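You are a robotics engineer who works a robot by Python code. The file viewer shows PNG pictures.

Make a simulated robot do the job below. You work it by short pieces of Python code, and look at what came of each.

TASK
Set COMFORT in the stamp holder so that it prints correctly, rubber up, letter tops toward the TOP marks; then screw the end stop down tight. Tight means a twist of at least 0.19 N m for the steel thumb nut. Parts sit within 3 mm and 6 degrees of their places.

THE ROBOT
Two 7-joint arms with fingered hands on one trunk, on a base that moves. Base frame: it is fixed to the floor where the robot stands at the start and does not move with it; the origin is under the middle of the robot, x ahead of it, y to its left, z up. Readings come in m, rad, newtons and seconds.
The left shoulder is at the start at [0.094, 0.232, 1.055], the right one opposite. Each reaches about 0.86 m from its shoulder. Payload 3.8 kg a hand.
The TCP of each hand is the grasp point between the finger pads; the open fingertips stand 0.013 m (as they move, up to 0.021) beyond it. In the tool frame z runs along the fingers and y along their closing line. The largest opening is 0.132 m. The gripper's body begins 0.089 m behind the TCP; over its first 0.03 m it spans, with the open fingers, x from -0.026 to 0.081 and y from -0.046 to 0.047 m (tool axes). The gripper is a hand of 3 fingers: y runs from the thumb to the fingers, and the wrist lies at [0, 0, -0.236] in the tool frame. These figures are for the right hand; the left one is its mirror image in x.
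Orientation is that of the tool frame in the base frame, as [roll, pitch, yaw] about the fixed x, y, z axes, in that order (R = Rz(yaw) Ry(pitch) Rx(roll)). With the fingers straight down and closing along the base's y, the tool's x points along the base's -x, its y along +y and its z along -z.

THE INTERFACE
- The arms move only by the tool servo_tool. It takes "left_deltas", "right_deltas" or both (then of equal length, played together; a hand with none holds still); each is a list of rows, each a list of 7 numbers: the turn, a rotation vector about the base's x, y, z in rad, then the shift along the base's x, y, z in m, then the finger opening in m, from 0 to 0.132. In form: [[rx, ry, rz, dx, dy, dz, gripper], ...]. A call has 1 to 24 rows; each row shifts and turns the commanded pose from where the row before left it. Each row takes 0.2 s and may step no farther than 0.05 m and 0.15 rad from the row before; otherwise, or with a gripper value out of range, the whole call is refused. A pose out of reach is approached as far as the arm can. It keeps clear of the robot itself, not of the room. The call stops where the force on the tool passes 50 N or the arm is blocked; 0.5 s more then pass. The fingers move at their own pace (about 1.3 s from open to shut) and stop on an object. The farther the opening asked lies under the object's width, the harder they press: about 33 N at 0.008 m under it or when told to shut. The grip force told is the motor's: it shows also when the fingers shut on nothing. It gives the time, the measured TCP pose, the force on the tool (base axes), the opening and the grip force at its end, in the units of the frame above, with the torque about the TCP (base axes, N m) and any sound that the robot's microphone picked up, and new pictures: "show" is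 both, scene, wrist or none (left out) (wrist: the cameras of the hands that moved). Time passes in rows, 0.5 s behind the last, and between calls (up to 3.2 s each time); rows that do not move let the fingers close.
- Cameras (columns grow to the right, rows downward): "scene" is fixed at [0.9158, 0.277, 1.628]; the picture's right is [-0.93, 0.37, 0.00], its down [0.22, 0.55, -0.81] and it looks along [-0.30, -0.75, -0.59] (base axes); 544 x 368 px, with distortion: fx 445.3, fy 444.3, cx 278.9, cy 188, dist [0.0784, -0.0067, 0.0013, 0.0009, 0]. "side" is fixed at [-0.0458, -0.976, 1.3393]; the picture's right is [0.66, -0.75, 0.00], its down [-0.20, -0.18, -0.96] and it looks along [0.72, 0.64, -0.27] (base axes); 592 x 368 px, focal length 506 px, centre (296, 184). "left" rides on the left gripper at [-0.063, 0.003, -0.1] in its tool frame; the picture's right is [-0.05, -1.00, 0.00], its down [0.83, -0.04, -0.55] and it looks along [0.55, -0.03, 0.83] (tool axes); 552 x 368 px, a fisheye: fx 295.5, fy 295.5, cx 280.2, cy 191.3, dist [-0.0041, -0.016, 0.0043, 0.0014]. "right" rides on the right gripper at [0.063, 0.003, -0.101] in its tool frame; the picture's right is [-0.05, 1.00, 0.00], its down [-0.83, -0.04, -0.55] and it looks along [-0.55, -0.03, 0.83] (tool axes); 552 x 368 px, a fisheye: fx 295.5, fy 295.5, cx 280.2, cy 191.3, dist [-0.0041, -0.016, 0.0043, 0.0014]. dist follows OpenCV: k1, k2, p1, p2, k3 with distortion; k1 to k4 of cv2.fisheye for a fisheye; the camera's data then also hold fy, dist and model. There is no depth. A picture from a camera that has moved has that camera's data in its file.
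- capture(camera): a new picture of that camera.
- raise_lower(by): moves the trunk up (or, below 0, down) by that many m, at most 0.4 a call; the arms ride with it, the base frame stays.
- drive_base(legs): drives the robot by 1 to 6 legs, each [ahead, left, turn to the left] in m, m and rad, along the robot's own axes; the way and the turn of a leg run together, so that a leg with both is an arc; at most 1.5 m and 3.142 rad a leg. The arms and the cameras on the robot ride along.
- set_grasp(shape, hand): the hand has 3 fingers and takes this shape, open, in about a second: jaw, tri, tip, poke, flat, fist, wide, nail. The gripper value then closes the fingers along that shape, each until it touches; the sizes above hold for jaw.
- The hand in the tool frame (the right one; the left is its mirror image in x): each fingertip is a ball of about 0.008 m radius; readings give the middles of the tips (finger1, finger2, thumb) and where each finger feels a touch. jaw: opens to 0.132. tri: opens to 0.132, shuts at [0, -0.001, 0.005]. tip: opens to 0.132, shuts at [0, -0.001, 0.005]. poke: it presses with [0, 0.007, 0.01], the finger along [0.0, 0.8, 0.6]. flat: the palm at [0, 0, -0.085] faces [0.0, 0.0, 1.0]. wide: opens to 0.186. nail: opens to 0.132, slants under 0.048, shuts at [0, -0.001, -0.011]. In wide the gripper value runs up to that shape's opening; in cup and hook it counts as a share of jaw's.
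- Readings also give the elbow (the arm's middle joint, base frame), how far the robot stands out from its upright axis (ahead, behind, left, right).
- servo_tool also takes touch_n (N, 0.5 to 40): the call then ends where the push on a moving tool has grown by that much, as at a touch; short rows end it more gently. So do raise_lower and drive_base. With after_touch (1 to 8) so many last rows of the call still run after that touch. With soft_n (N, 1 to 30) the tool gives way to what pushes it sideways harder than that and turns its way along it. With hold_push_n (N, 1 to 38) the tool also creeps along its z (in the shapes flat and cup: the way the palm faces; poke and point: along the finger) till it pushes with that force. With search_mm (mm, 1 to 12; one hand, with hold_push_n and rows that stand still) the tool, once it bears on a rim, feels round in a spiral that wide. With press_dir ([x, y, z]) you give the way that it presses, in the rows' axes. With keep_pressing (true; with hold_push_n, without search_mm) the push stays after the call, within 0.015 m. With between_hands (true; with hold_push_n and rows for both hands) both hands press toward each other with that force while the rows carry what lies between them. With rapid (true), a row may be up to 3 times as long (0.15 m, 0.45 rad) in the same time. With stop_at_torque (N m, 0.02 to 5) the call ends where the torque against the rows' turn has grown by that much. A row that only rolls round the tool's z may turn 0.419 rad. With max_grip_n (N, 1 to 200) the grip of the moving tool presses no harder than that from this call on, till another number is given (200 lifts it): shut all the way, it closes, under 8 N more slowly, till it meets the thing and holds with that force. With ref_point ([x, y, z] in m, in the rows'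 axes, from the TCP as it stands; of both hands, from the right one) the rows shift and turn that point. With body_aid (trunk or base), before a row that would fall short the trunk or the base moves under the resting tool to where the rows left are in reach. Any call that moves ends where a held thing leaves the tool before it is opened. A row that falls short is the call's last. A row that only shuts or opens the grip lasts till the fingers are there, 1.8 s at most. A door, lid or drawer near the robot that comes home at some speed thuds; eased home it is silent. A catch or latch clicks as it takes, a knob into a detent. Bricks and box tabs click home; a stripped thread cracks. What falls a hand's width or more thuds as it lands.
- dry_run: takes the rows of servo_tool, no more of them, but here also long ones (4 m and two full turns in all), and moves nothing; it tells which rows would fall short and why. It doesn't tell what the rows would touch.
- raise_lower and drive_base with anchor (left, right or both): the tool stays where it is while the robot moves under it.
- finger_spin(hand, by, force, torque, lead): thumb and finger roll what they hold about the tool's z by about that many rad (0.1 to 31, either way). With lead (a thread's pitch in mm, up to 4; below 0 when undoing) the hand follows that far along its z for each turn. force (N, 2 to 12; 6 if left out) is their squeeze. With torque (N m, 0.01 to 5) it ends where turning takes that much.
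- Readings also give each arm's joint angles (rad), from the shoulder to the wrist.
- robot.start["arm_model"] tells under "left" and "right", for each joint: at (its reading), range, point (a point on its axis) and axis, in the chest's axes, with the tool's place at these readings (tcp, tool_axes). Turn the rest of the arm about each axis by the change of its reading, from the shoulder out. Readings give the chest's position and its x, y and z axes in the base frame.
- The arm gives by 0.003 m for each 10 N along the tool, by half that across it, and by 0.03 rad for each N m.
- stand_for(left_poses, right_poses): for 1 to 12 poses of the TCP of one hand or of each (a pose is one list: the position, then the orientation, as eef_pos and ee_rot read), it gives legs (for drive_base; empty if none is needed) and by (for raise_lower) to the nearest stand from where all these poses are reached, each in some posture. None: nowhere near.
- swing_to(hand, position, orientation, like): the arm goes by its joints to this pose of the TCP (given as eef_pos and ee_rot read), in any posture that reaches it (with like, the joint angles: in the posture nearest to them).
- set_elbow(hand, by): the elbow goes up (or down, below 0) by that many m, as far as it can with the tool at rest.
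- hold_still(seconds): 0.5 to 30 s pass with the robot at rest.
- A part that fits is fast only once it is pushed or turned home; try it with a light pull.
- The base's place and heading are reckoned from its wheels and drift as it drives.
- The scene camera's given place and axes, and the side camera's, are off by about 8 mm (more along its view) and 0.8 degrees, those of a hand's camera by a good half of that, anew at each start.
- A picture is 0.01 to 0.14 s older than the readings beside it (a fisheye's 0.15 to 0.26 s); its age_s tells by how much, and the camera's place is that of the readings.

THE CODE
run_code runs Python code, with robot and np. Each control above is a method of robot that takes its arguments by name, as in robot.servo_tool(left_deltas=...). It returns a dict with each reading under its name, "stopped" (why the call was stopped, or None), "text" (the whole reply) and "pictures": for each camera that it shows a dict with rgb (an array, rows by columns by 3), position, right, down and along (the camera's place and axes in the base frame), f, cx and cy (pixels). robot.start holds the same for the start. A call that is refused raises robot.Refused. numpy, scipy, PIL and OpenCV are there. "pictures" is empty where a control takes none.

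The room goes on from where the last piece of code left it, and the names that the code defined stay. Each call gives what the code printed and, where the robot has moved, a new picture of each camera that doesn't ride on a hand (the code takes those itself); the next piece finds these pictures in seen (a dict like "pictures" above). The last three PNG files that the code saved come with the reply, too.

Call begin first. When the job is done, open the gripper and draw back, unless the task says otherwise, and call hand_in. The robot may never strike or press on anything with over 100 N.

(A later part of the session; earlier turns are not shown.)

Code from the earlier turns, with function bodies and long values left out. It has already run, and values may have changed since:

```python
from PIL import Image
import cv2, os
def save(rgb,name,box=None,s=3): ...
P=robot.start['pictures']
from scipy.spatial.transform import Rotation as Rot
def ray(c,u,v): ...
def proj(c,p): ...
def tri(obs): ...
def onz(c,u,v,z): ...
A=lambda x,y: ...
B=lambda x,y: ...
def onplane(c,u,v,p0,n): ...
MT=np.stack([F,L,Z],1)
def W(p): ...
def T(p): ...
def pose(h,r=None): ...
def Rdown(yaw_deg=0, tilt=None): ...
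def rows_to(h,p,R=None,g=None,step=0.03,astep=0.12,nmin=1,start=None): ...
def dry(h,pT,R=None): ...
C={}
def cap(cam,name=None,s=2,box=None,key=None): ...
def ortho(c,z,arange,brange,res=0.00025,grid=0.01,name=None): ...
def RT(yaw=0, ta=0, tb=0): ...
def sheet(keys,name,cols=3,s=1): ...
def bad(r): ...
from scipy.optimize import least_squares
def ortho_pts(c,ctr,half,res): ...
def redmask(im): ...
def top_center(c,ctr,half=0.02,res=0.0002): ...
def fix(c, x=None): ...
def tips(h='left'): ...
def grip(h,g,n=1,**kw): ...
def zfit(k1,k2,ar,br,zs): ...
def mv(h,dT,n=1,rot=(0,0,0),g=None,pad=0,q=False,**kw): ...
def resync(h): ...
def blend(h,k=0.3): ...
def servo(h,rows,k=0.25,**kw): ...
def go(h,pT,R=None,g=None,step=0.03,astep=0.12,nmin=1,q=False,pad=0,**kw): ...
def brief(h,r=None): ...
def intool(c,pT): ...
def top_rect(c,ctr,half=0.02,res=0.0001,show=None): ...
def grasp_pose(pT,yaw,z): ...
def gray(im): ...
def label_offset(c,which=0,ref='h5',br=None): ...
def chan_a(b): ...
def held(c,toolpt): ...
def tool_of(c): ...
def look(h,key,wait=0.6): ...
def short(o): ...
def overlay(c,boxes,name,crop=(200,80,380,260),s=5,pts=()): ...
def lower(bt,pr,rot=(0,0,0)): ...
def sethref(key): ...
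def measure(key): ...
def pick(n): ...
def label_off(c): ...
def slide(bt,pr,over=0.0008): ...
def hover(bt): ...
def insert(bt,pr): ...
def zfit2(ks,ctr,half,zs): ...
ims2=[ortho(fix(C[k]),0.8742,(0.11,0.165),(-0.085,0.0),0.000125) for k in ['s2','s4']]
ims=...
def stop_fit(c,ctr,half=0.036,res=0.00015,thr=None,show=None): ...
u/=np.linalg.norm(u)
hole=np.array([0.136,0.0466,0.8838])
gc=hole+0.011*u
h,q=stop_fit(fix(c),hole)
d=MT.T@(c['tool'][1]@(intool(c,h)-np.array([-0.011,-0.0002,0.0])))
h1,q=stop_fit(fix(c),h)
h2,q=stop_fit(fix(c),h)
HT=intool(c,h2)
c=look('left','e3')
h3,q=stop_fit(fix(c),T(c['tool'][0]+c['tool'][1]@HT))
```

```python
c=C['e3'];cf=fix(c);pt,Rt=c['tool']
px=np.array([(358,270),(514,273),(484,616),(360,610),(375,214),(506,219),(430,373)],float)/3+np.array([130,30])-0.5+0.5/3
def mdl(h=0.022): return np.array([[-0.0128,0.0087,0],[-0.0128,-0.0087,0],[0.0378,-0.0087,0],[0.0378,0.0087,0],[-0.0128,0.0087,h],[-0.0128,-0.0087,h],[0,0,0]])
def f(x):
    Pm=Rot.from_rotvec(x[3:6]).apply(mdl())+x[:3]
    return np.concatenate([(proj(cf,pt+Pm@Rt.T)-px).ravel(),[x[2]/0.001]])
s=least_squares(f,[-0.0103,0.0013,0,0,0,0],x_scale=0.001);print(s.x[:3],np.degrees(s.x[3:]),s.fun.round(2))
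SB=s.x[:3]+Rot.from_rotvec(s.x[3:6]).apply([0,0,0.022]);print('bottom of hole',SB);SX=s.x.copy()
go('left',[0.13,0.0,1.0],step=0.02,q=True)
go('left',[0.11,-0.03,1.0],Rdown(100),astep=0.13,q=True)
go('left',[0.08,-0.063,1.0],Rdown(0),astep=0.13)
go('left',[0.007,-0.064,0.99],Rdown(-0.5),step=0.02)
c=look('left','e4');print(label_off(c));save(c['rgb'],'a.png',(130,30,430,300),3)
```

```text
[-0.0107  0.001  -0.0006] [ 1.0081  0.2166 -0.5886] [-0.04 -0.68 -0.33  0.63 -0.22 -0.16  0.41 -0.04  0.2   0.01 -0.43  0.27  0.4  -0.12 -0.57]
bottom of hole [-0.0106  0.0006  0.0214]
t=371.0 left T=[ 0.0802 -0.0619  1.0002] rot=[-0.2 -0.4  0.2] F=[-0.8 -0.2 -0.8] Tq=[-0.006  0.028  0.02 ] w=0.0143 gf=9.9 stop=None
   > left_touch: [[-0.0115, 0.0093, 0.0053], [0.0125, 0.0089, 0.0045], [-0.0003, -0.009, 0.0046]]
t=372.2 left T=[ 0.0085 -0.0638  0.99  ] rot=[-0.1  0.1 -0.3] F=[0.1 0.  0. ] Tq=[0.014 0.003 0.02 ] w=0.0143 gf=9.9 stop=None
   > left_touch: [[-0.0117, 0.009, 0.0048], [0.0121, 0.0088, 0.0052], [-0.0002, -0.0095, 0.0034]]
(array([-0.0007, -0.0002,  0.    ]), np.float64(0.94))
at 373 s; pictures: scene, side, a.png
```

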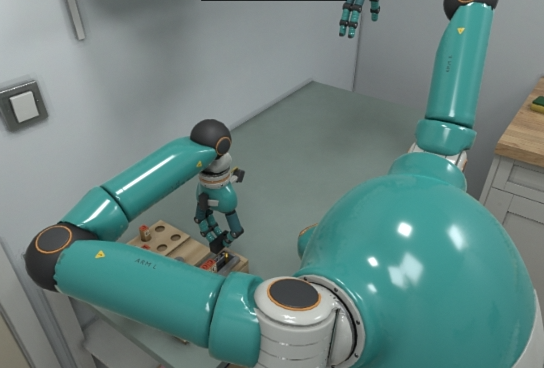

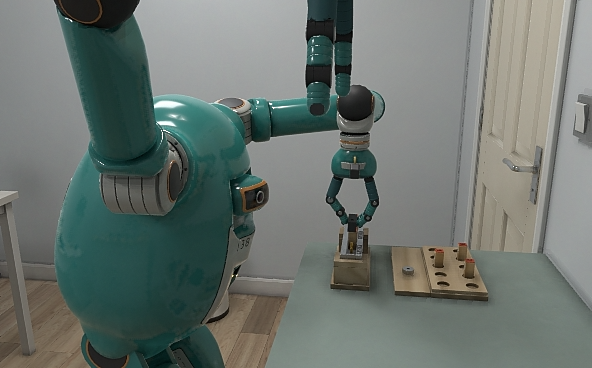

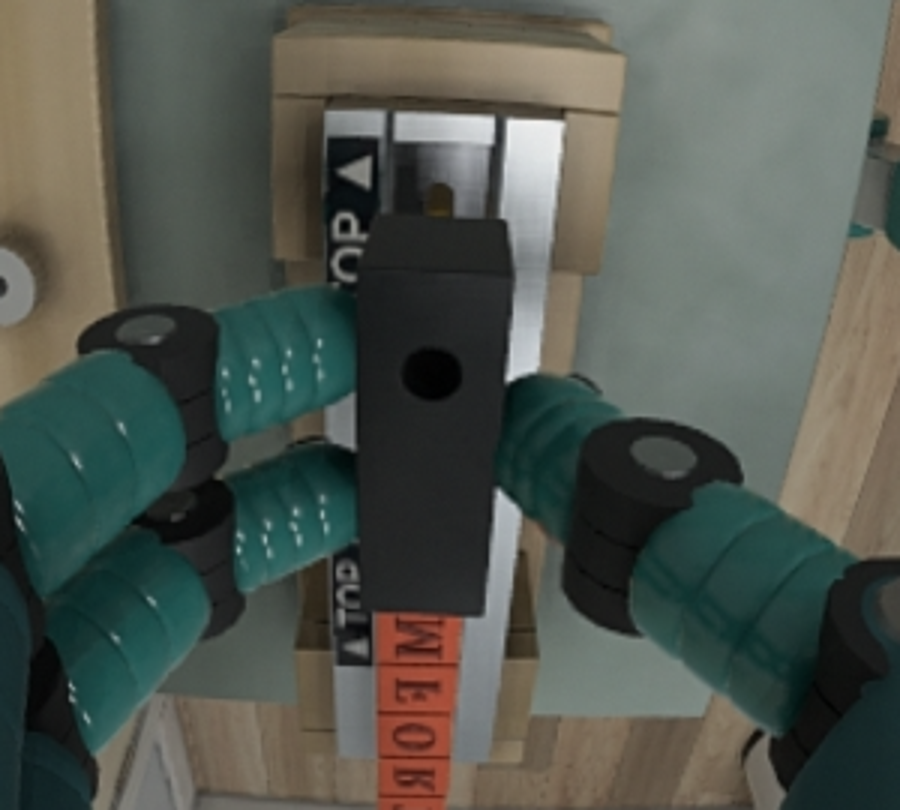

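```python
STUD=np.array([0.0084,-0.0733,0.9385])
def stop_meas(key):
    c=look('left',key);d,q=label_off(c);pt,Rt=c['tool']
    h,_=stop_fit(fix(c),T(pt+Rt@HT))
    pb=T(pt+Rt@SB)-d
    print('label',d,q,'hole in tool',intool(c,h),'bottom ref',pb,'err',(pb-STUD)*1000);return pb,c
pb,c=stop_meas('e4')
mv('left',(STUD[0]-pb[0],STUD[1]-pb[1]-0.0005,0.953-pb[2]),n=3,rot=(0,0,-0.8))
pb,c=stop_meas('e5')
mv('left',(STUD[0]-pb[0],STUD[1]-pb[1],0.942-pb[2]),n=4,touch_n=2)
pb,c=stop_meas('e6')
save(c['rgb'],'a.png',(130,30,430,300),3)
save(cap('side')['rgb'],'b.png',(320,200,390,280),10)
save(cap('scene')['rgb'],'c.png',(185,215,265,295),9)
```

```text
label [-0.0009 -0.0001  0.    ] 0.94 hole in tool [-0.0103  0.0008 -0.0001] bottom ref [ 0.0085 -0.0742  0.9684] err [ 0.0917 -0.8798 29.8915]
t=374.3 left T=[ 0.009  -0.0645  0.9744] rot=[ 0.   0.2 -1.3] F=[-0.2 -0.6 -0.3] Tq=[ 0.014  0.003 -0.02 ] w=0.0143 gf=10.2 stop=None
   > left_touch: [[-0.0116, 0.0092, 0.0057], [0.0122, 0.0089, 0.0047], [-0.0002, -0.0082, 0.0042]]
label [0.0009 0.0005 0.    ] 0.9 hole in tool [-0.0103  0.0008 -0.0001] bottom ref [ 0.0077 -0.0739  0.9537] err [-0.7096 -0.6181 15.1915]
t=376.2 left T=[ 0.0082 -0.0628  0.9639] rot=[ 0.   0.2 -1.3] F=[ 0.1  0.5 -0.1] Tq=[ 0.017 -0.011 -0.01 ] w=0.0143 gf=10.0 stop=None
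   > left_touch: [[-0.0118, 0.0078, 0.0051], [0.0117, 0.0093, 0.0044], [0.0, -0.0089, 0.004]]
label [-0.0009 -0.0005  0.    ] 0.89 hole in tool [-0.0103  0.0008 -0.0001] bottom ref [ 0.0078 -0.0736  0.9431] err [-0.5841 -0.3234  4.5576]
at 377 s; pictures: scene, side, a.png, b.png, c.png
```

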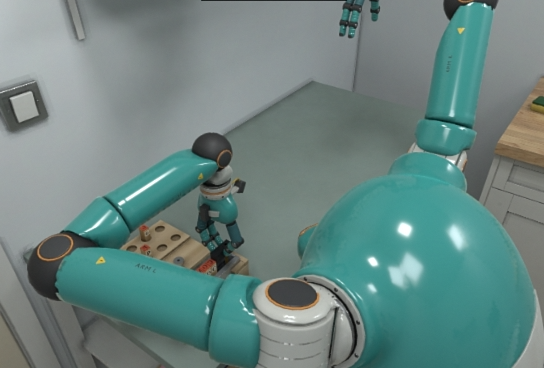

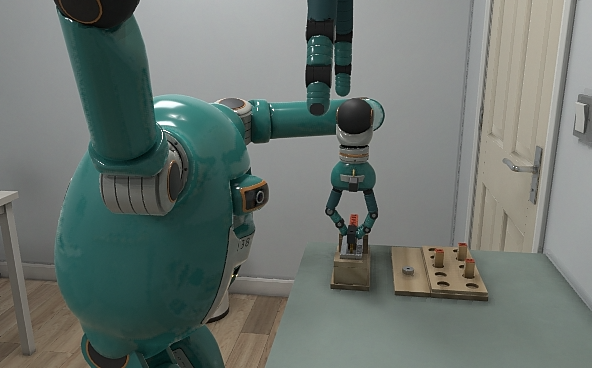

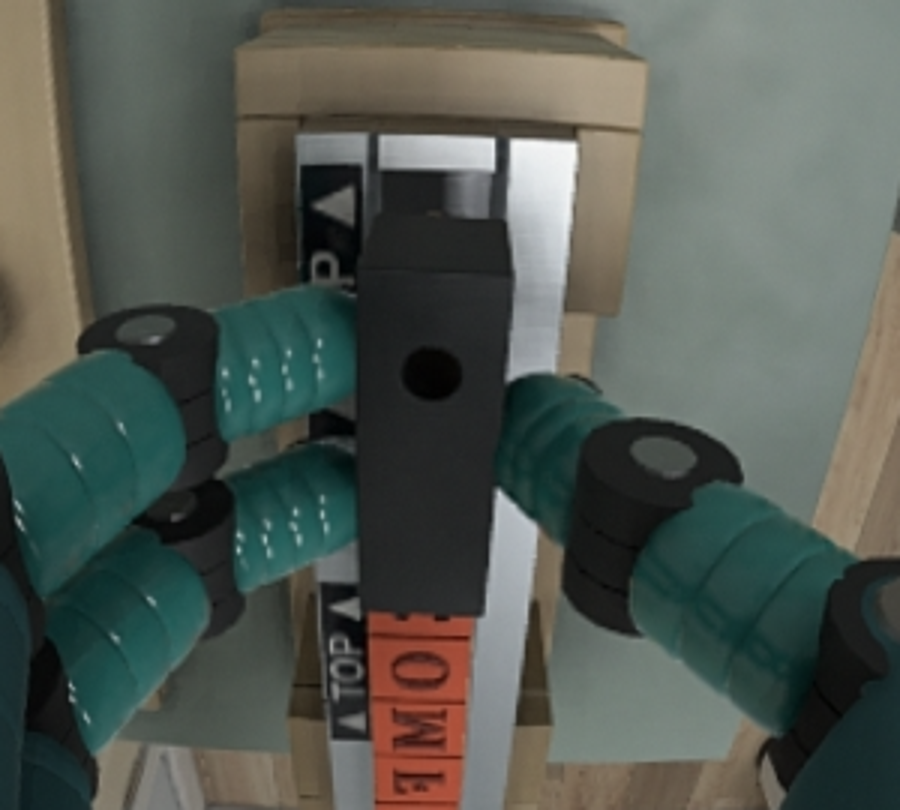

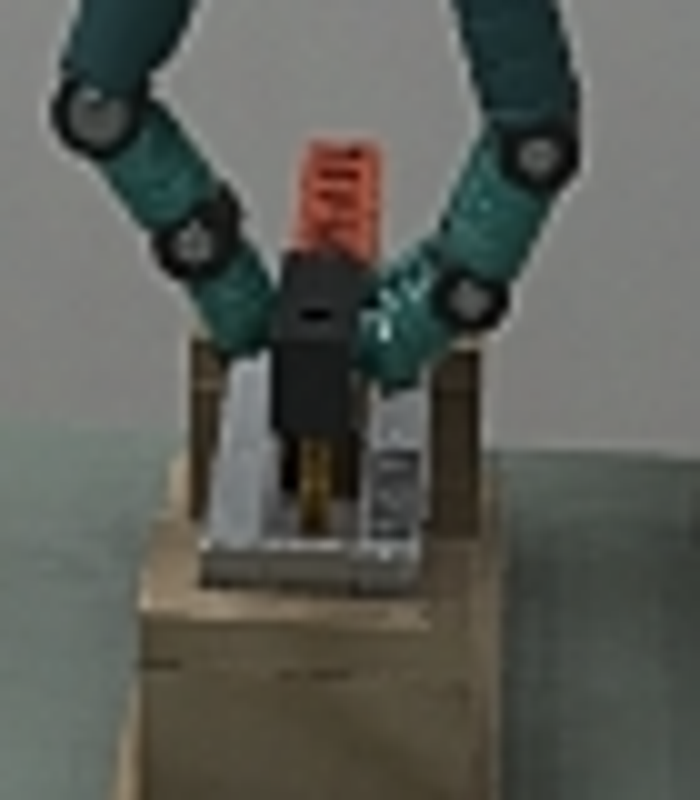

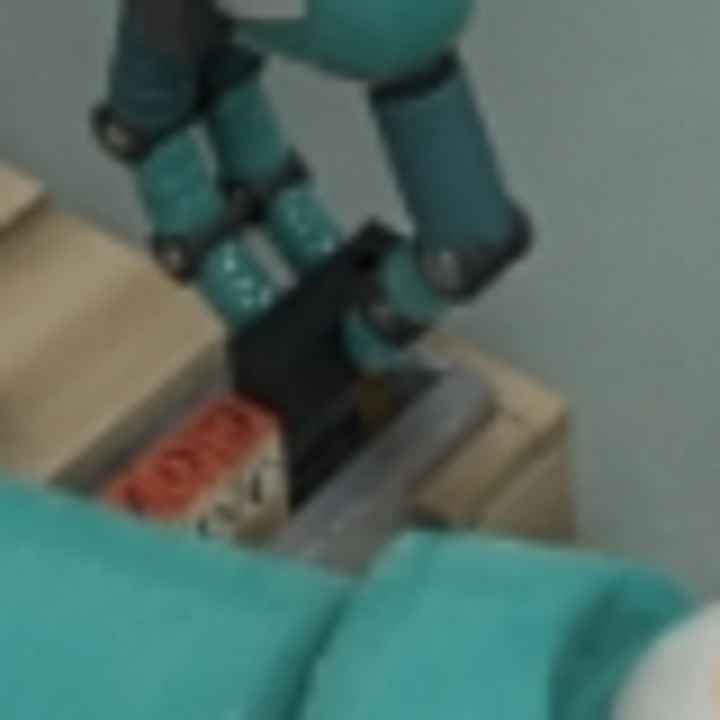

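```python
mv('left',(0.0005,0.0003,-0.001),q=True)
r=mv('left',(0,0,-0.012),n=12,touch_n=2)
pb,c=stop_meas('e7')
save(c['rgb'],'a.png',(130,30,430,300),3)
save(cap('side')['rgb'],'b.png',(320,200,390,280),10)
```

```text
t=380.0 left T=[ 0.0088 -0.0623  0.9506] rot=[-0.1  0.2 -1.3] F=[ 0.2 -0.7 -0.1] Tq=[-0.039  0.013  0.02 ] w=0.0142 gf=10.1 stop=None
   > left_touch: [[-0.0114, 0.0086, 0.0051], [0.0114, 0.0082, 0.0055], [-0.0006, -0.0094, 0.0039]]
label [-0.0007  0.0005  0.    ] 0.89 hole in tool [-0.0101  0.0007 -0.0001] bottom ref [ 0.0088 -0.0728  0.9298] err [ 0.4437  0.5215 -8.6823]
at 381 s; pictures: scene, side, a.png, b.png
```

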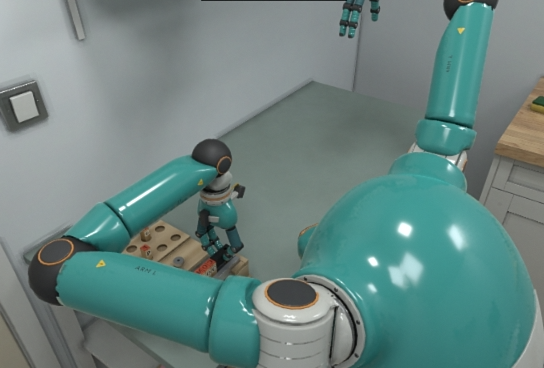

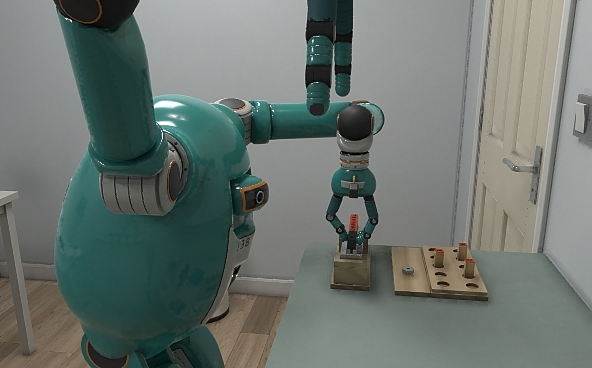

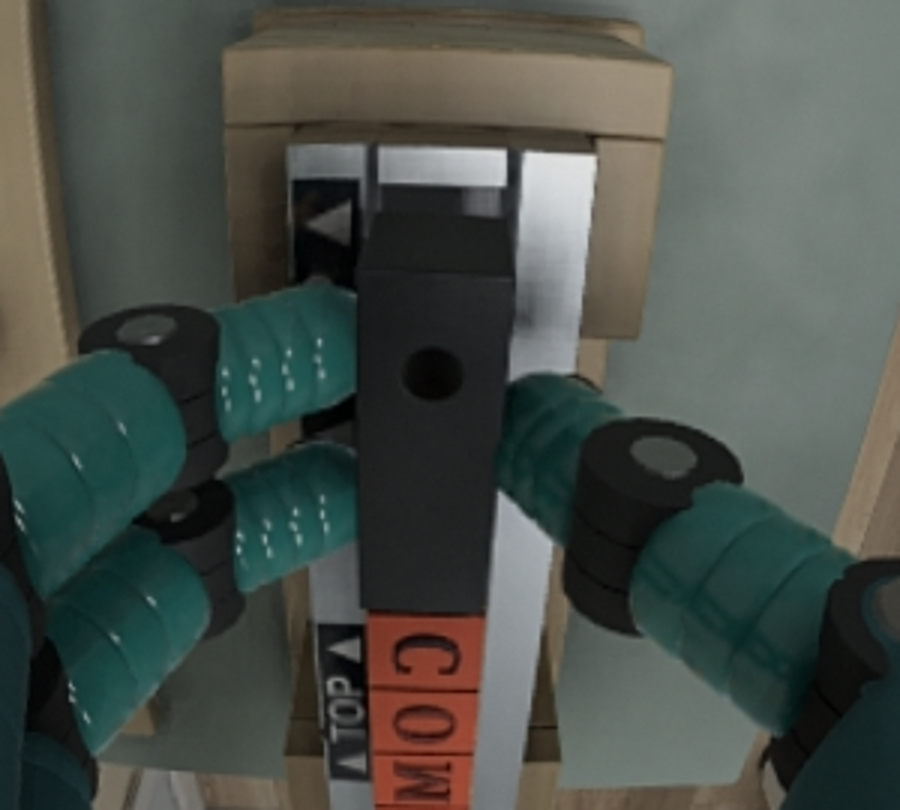

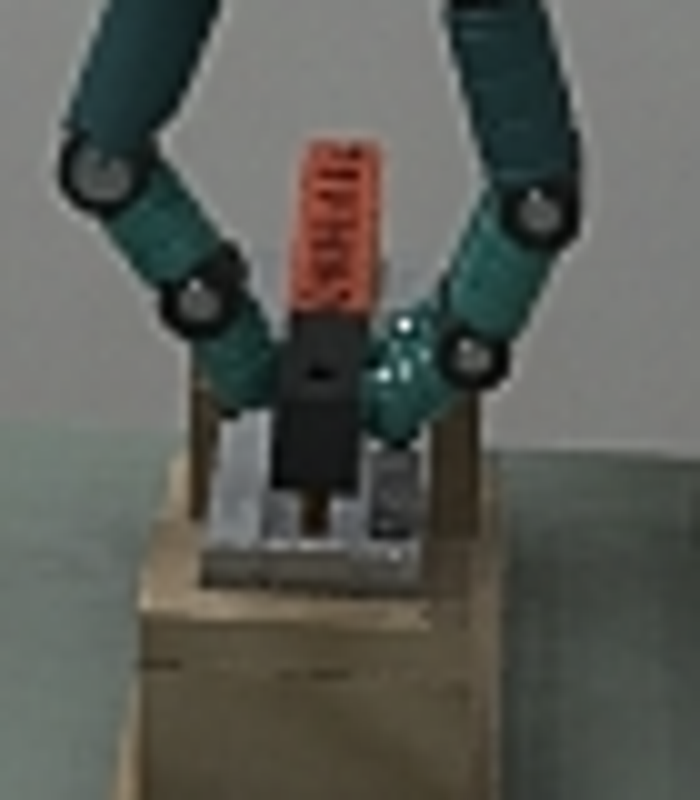

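```python
mv('left',(-0.0003,-0.0002,-0.001),q=True)
r=mv('left',(0,0,-0.0135),n=14,touch_n=2.5)
pb,c=stop_meas('e8');brief('left')
save(c['rgb'],'a.png',(130,30,430,300),3)
save(cap('side')['rgb'],'b.png',(320,200,390,280),10)
```

```text
t=382.3 left T=[ 0.0073 -0.0619  0.9481] rot=[ 0.   0.1 -1.3] F=[-0.4 -1.3  1.6] Tq=[-0.055 -0.012 -0.02 ] w=0.0143 gf=9.5 stop=stopped in row 3 (left hand): the force on the tool changed by as much as was asked; the commanded pose now lies on the row's line, as far along as the tool got
   > left_touch: [[-0.0117, 0.0091, 0.0045], [0.0112, 0.0096, 0.0048], [0.0001, -0.009, 0.0048]]
   > stopped in row 3 (left hand): the force on the tool changed by as much as was asked; the commanded pose now lies on the row's line, as far along as the tool got
label [0.0006 0.0008 0.    ] 0.89 hole in tool [-0.0098  0.0006 -0.0001] bottom ref [ 0.0083 -0.0726  0.9275] err [ -0.1147   0.7072 -11.024 ]
t=382.9 left T=[ 0.0074 -0.0619  0.9481] rot=[ 0.   0.2 -1.3] Fm=[0.3 0.2 1. ] Tq=[-0.008 -0.031  0.   ] w=0.0143 gf=9.9 stop=None
   > left_touch: [[-0.0119, 0.0086, 0.0044], [0.012, 0.0094, 0.0051], [-0.0001, -0.0087, 0.0044]]
at 383 s; pictures: scene, side, a.png, b.png
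```

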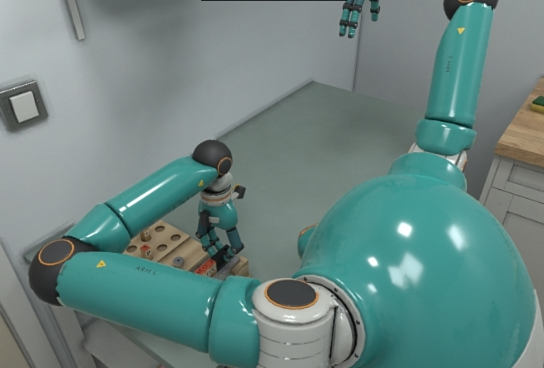

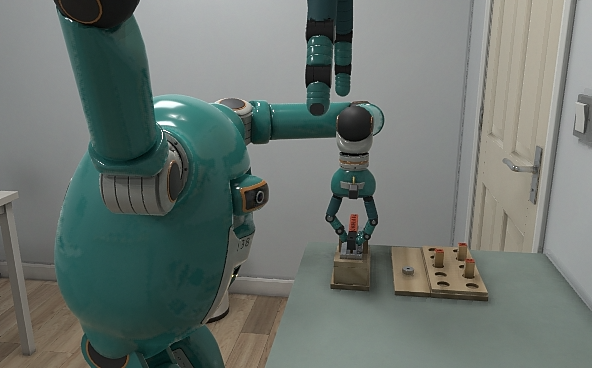

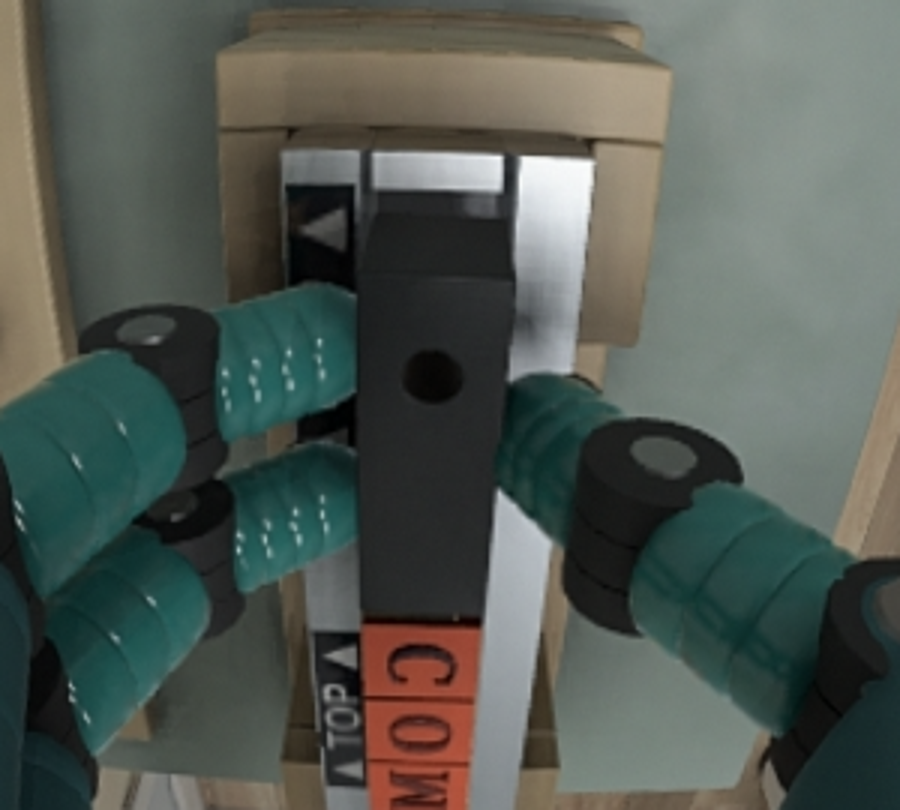

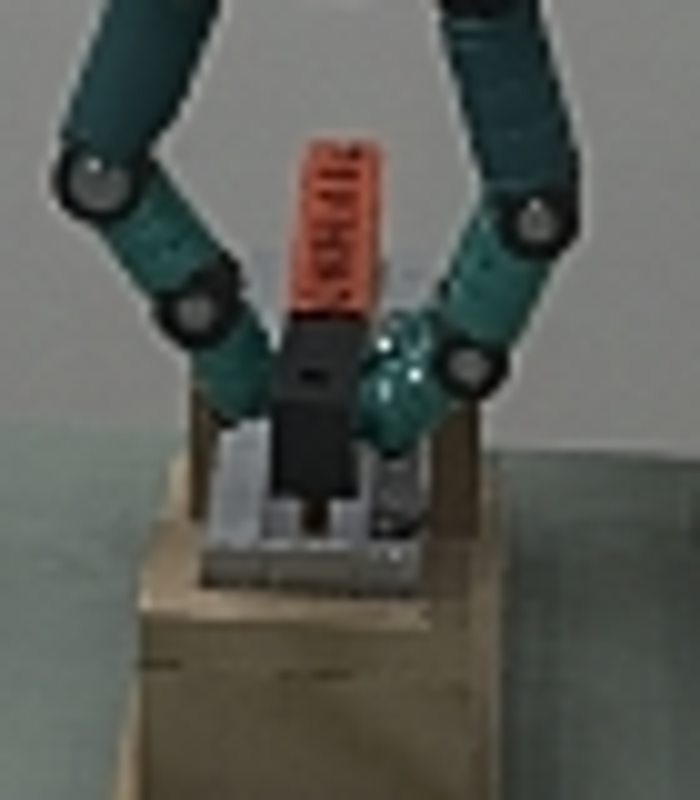

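```python
mv('left',(0.0001,-0.0008,0.0006),n=2,pad=2)
pb,c=stop_meas('e8')
r=mv('left',(0,0,-0.006),n=8,touch_n=3)
pb,c=stop_meas('e9');brief('left')
save(c['rgb'],'a.png',(130,30,430,300),3)
save(cap('side')['rgb'],'b.png',(320,200,390,280),10)
```

```text
t=383.7 left T=[ 0.0082 -0.0638  0.9503] rot=[ 0.   0.1 -1.2] Fm=[0.5 0.8 1.1] Tq=[0.03  0.028 0.01 ] w=0.0143 gf=9.8 stop=None
   > left_touch: [[-0.0117, 0.0084, 0.0046], [0.0129, 0.0097, 0.0048], [-0.0002, -0.008, 0.0047]]
label [-0.0003  0.0017  0.    ] 0.89 hole in tool [-0.0101  0.0008 -0.0001] bottom ref [ 0.0082 -0.0743  0.9285] err [ -0.2353  -1.0499 -10.0387]
t=385.7 left T=[ 0.0082 -0.0635  0.9501] rot=[ 0.   0.1 -1.3] F=[0.6 0.2 1.5] Tq=[0.   0.   0.01] w=0.0143 gf=10.2 stop=stopped in row 4 (left hand): the force on the tool changed by as much as was asked; the commanded pose now lies on the row's line, as far along as the tool got
   > left_touch: [[-0.0121, 0.0086, 0.005], [0.0118, 0.0093, 0.0051], [-0.0003, -0.0089, 0.0036]]
   > stopped in row 4 (left hand): the force on the tool changed by as much as was asked; the commanded pose now lies on the row's line, as far along as the tool got
label [-0.0003  0.0017  0.    ] 0.88 hole in tool [-0.0098  0.0008 -0.0001] bottom ref [ 0.0082 -0.0741  0.9281] err [ -0.2096  -0.7861 -10.3532]
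t=386.3 left T=[ 0.0082 -0.0635  0.9501] rot=[ 0.   0.1 -1.3] Fm=[0.5 0.2 1.4] Tq=[-0.028 -0.006  0.   ] w=0.0143 gf=9.9 stop=None
   > left_touch: [[-0.0118, 0.009, 0.0052], [0.0126, 0.0089, 0.0048], [0.0001, -0.0086, 0.0036]]
at 386 s; pictures: scene, side, a.png, b.png
```

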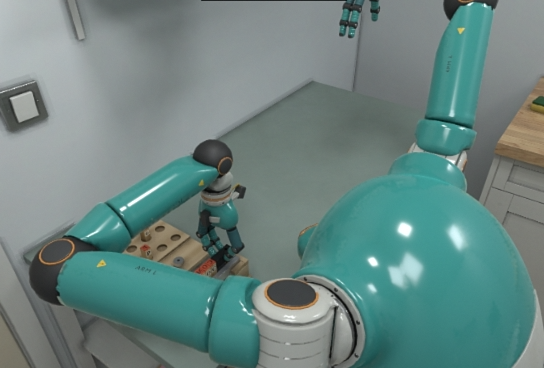

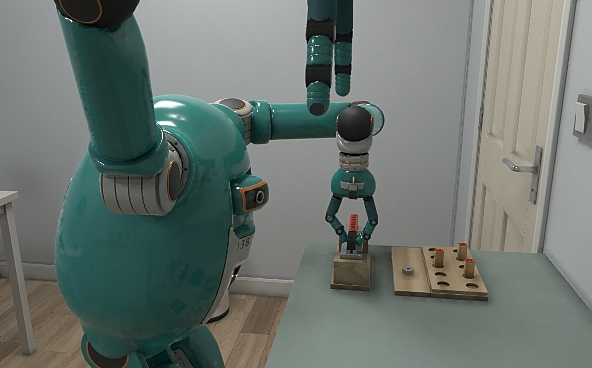

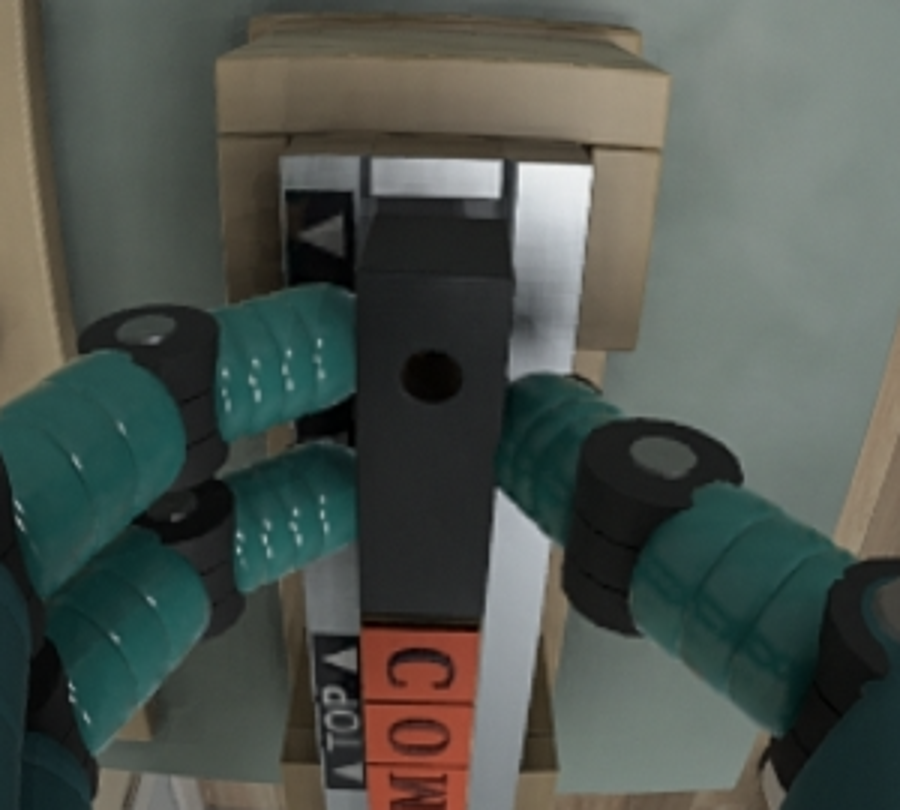

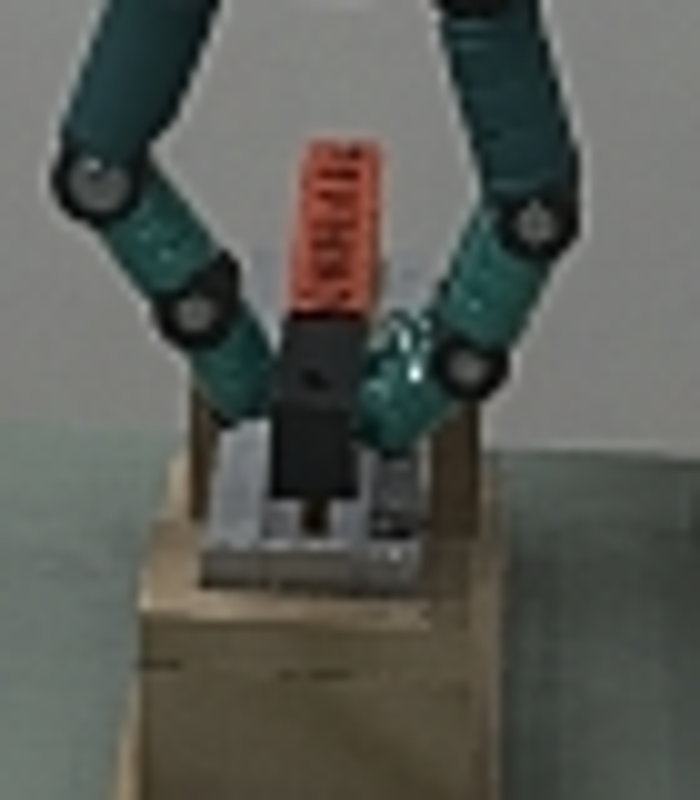

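```python
cs=cap('side');C['sd1']=cs
save(np.clip((np.asarray(cs['rgb'])/255.)**0.6*255,0,255),'a.png',(335,225,372,265),24)
save(np.clip((np.asarray(P['side']['rgb'])/255.)**0.6*255,0,255),'b.png',(335,225,372,265),24)
save(np.clip((np.asarray(C['h8']['rgb'])/255.)**0.7*255,0,255),'c.png',(335,85,395,145),14)
for z in (0.9385,0.928,0.908):
    print(z,(proj(fix(C['h8']),W([0.007,-0.0727,z]))[0]+0.5-[335,85])*14)
```

```text
0.9385 [495.4941 620.4584]
0.928 [426.1426 525.91  ]
0.908 [311.5079 372.5964]
at 386 s; pictures: a.png, b.png, c.png
```

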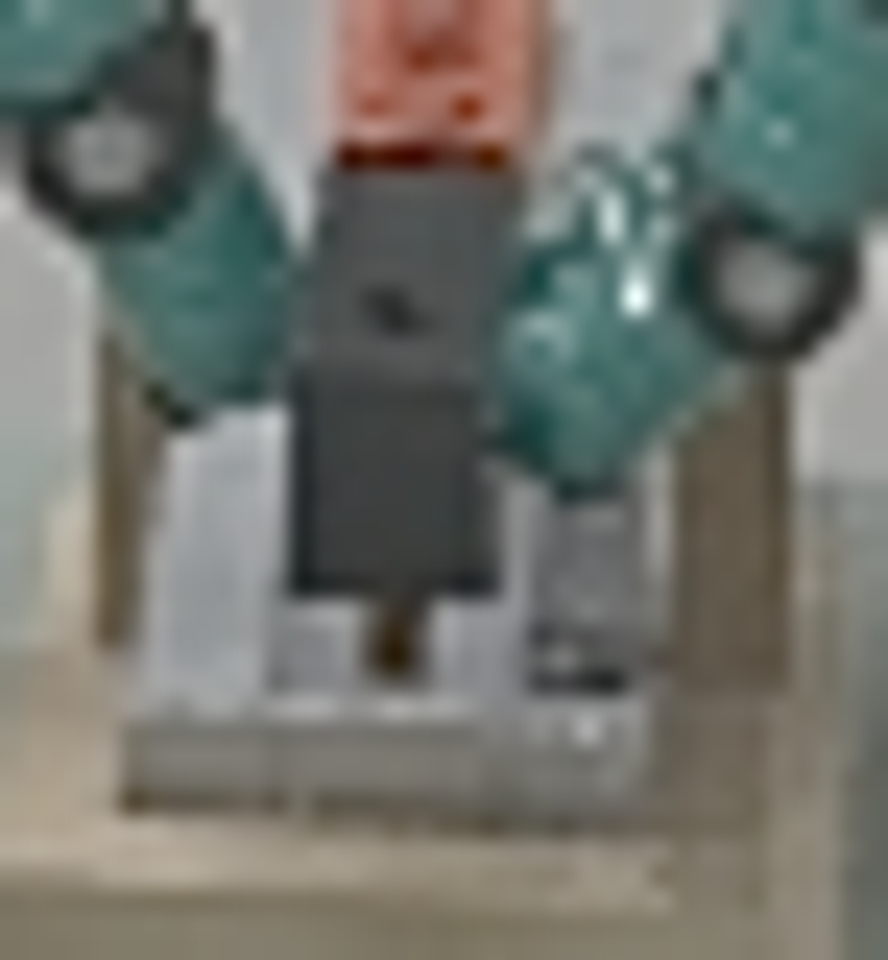

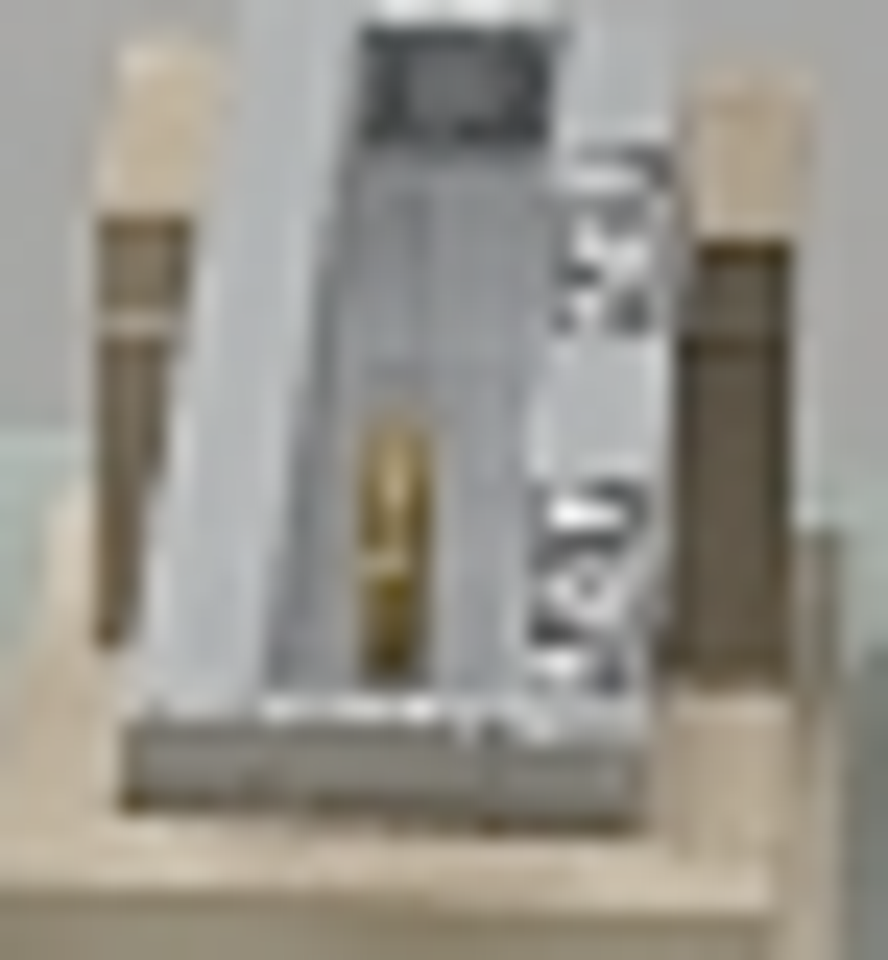

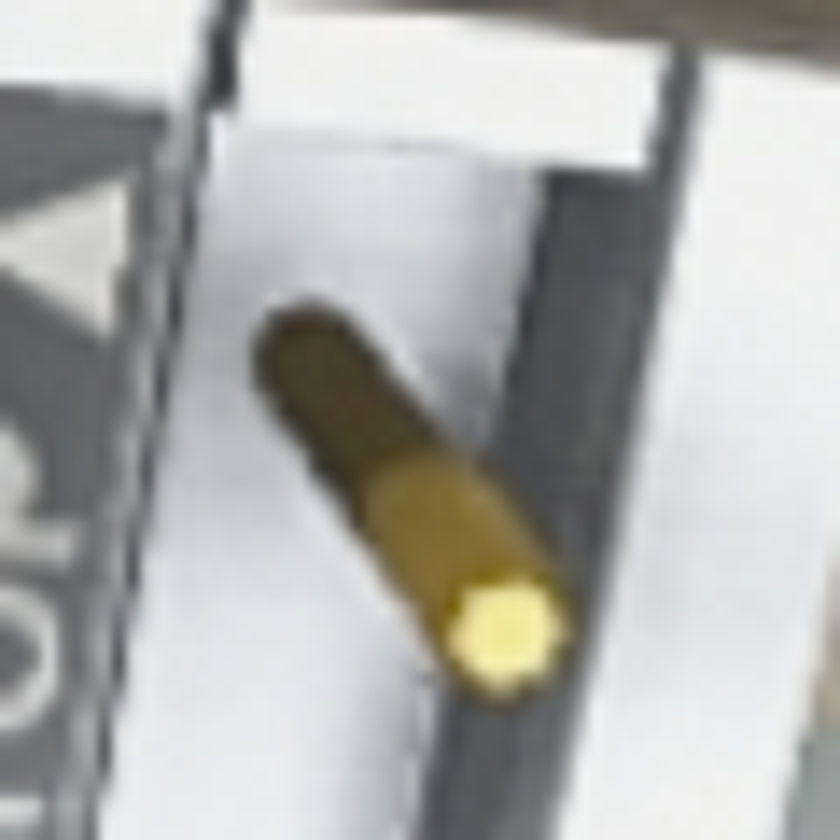

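```python
mv('left',(0,0,0.0018),n=1,q=True)
pb,c=stop_meas('e8')
mv('left',(STUD[0]-pb[0],STUD[1]-pb[1],0),n=2,pad=1,q=True)
pb,c=stop_meas('e8')
r=mv('left',(0,0,-0.007),n=9,touch_n=2.5)
pb,c=stop_meas('e9');brief('left')
save(c['rgb'],'a.png',(130,30,430,300),3)
```

```text
label [0.     0.0004 0.    ] 0.87 hole in tool [-0.0103  0.0008 -0.0001] bottom ref [ 0.0076 -0.0744  0.9302] err [-0.7569 -1.1472 -8.3415]
label [-0.0013  0.0009  0.    ] 0.86 hole in tool [-0.0101  0.0007 -0.0001] bottom ref [ 0.0088 -0.0739  0.9303] err [ 0.4293 -0.5687 -8.1972]
t=390.6 left T=[ 0.0084 -0.0633  0.9435] rot=[ 0.   0.2 -1.3] F=[-0.1 -0.2 -0.4] Tq=[-0.008  0.005  0.02 ] w=0.0143 gf=9.9 stop=None
   > left_touch: [[-0.0109, 0.0089, 0.0049], [0.0121, 0.0089, 0.0049], [0.0, -0.0089, 0.0034]]
label [-0.0007  0.0007  0.    ] 0.84 hole in tool [-0.0097  0.0006 -0.0001] bottom ref [ 0.0089 -0.073   0.9228] err [  0.5201   0.2882 -15.6981]
t=391.2 left T=[ 0.0084 -0.0633  0.9435] rot=[ 0.   0.2 -1.3] Fm=[-0.3 -0.3  0.1] Tq=[ 0.009 -0.041 -0.01 ] w=0.0143 gf=9.1 stop=None
   > left_touch: [[-0.013, 0.0091, 0.006], [0.012, 0.0092, 0.0054], [0.0002, -0.0084, 0.0037]]
at 391 s; pictures: scene, side, a.png
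```

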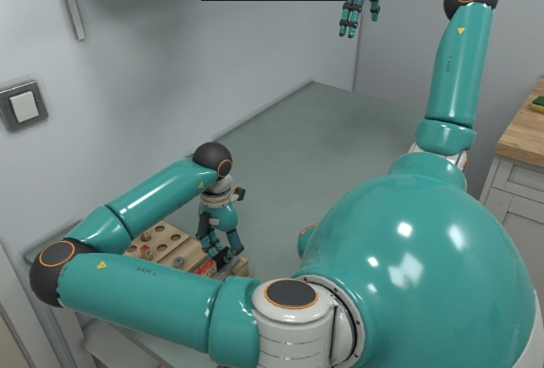

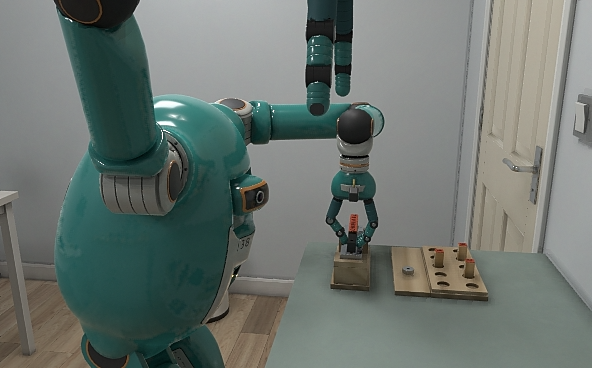

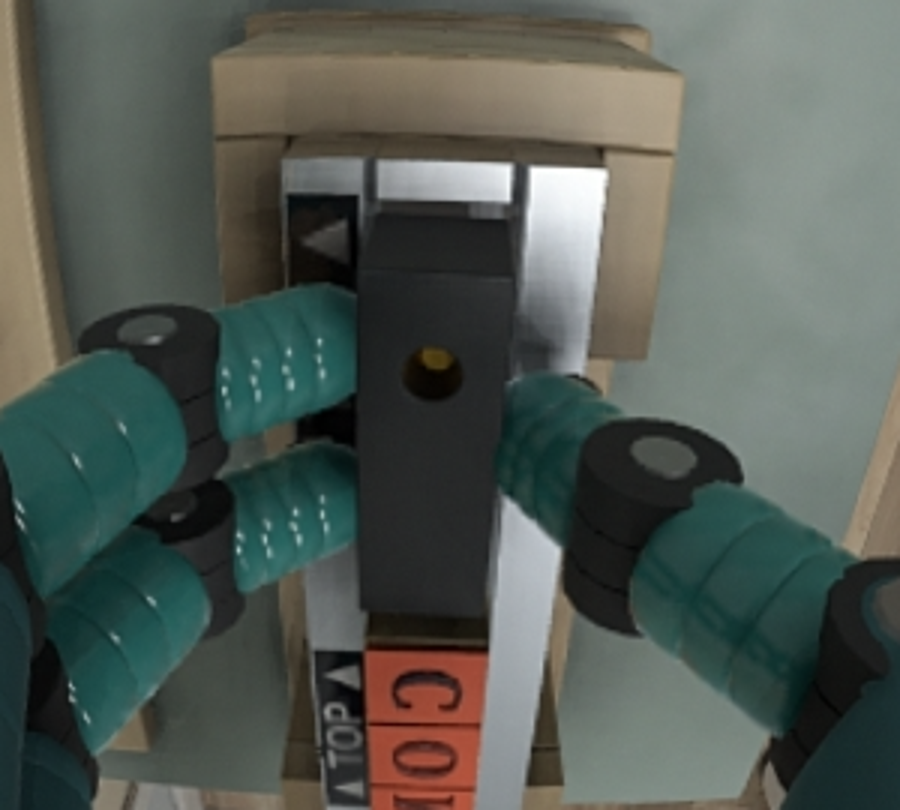

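```python
r=mv('left',(0,0,-0.0085),n=11,touch_n=2.5)
pb,c=stop_meas('e9');brief('left')
save(c['rgb'],'a.png',(130,30,430,300),3)
save(cap('side')['rgb'],'b.png',(320,200,390,280),10)
```

```text
t=394.1 left T=[ 0.0088 -0.0629  0.9369] rot=[ 0.   0.2 -1.3] F=[ 0.4  0.2 -0.3] Tq=[-0.008  0.005 -0.01 ] w=0.0142 gf=10.4 stop=stopped in row 11 (left hand): the force on the tool changed by as much as was asked; the commanded pose now lies on the row's line, as far along as the tool got
   > left_touch: [[-0.0126, 0.0103, 0.0047], [0.0122, 0.0093, 0.0057], [0.0004, -0.0089, 0.0033]]
   > stopped in row 11 (left hand): the force on the tool changed by as much as was asked; the commanded pose now lies on the row's line, as far along as the tool got
label [-0.0003 -0.0007  0.    ] 0.89 hole in tool [-0.0105  0.0065 -0.0001] bottom ref [ 0.0084 -0.0733  0.9154] err [  0.0132   0.0498 -23.1104]
t=394.7 left T=[ 0.0088 -0.0629  0.9369] rot=[ 0.   0.2 -1.3] Fm=[-0.4  0.1  0.3] Tq=[-0.041 -0.009  0.03 ] w=0.0142 gf=10.0 stop=None
   > left_touch: [[-0.0124, 0.0099, 0.0057], [0.0119, 0.0097, 0.006], [0.0007, -0.0089, 0.0044]]
at 395 s; pictures: scene, side, a.png, b.png
```

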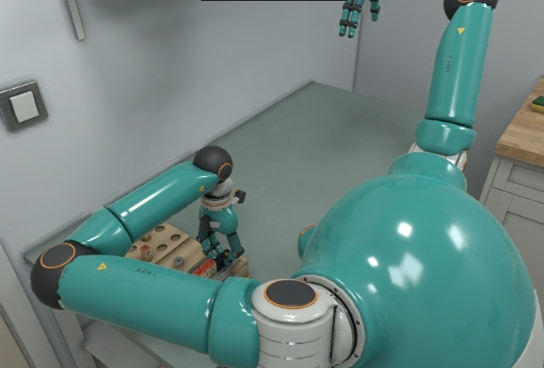

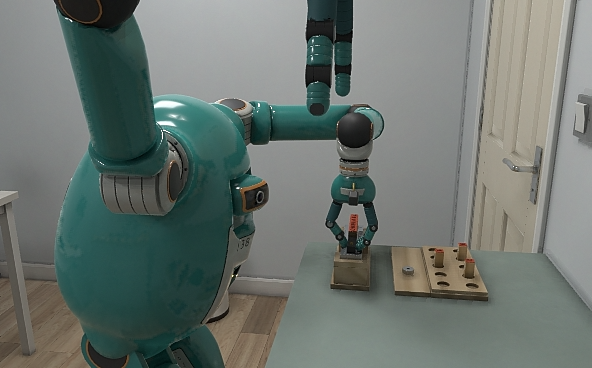

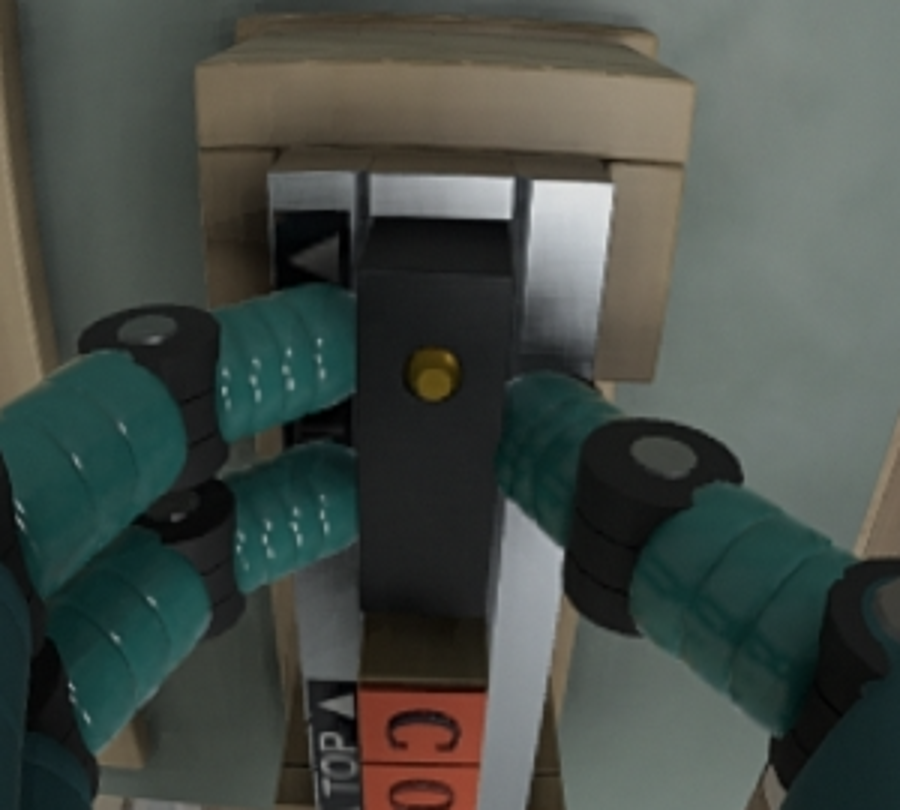

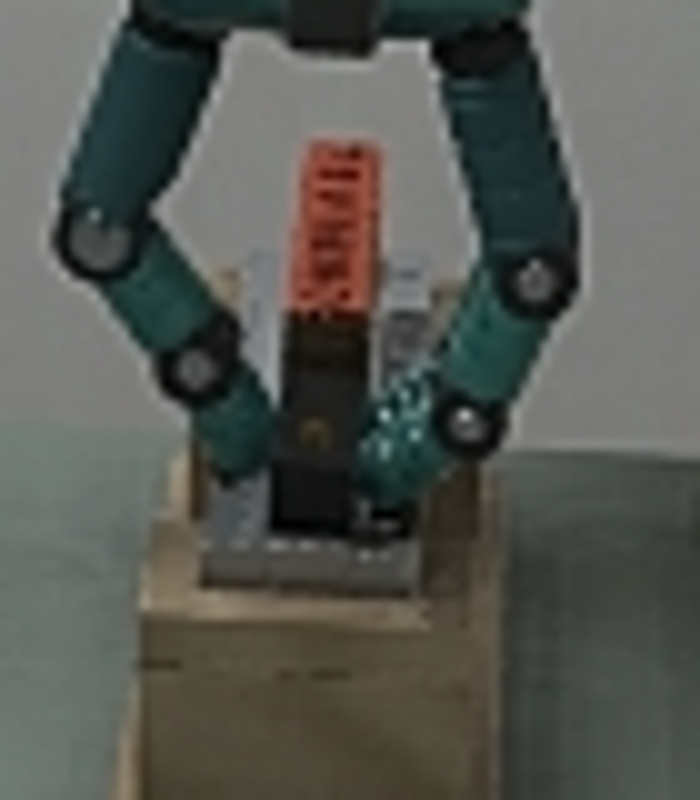

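```python
mv('left',(0,0,0.0007),q=True)
grip('left',0.028);brief('left')
mv('left',(0,0,0.03),n=4)
c=look('left','f0');print(label_off(c))
save(c['rgb'],'a.png',(130,30,430,300),3)
save(cap('side')['rgb'],'b.png',(320,200,390,280),10)
go('left',[0.06,-0.07,0.975],Rdown(0),g=0.07,q=True);look('left','f1')
go('left',[-0.03,-0.07,0.975],Rdown(0),q=True);look('left','f2')
go('left',[0.007,-0.02,0.975],Rdown(0),q=True);look('left','f3')
for k in ['f0','f1','f2','f3']: print(k,label_off(C[k]))
ims=[ortho(fix(C[k]),0.93,(-0.015,0.03),(-0.1,-0.015),0.000125)[:360,:680] for k in ['f0','f1','f2','f3']]
Image.fromarray(np.clip((np.vstack([np.hstack(ims[i:i+2]) for i in (0,2)])/255)**0.7*255,0,255).astype(np.uint8)).save('c.png')
```

```text
t=396.5 left T=[ 0.0089 -0.0621  0.937 ] rot=[ 0.   0.2 -1.3] Fm=[ 0.1 -0.1 -0.1] Tq=[ 0.028 -0.03   0.   ] w=0.0268 gf=0.1 stop=None
t=397.7 left T=[ 0.0087 -0.0608  0.9677] rot=[ 0.   0.1 -1.3] F=[0.4 0.2 0.6] Tq=[ 0.022 -0.002  0.03 ] w=0.0269 gf=0.0 stop=None
(array([-0.0004, -0.0002,  0.    ]), np.float64(0.96))
f0 (array([-0.0004, -0.0002,  0.    ]), np.float64(0.96))
f1 (array([-0.001 , -0.0002,  0.    ]), np.float64(0.83))
f2 (array([ 0.0003, -0.0003,  0.    ]), np.float64(0.9))
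f3 (array([ 0.0002, -0.0001,  0.    ]), np.float64(0.94))
at 403 s; pictures: scene, side, a.png, b.png, c.png
```

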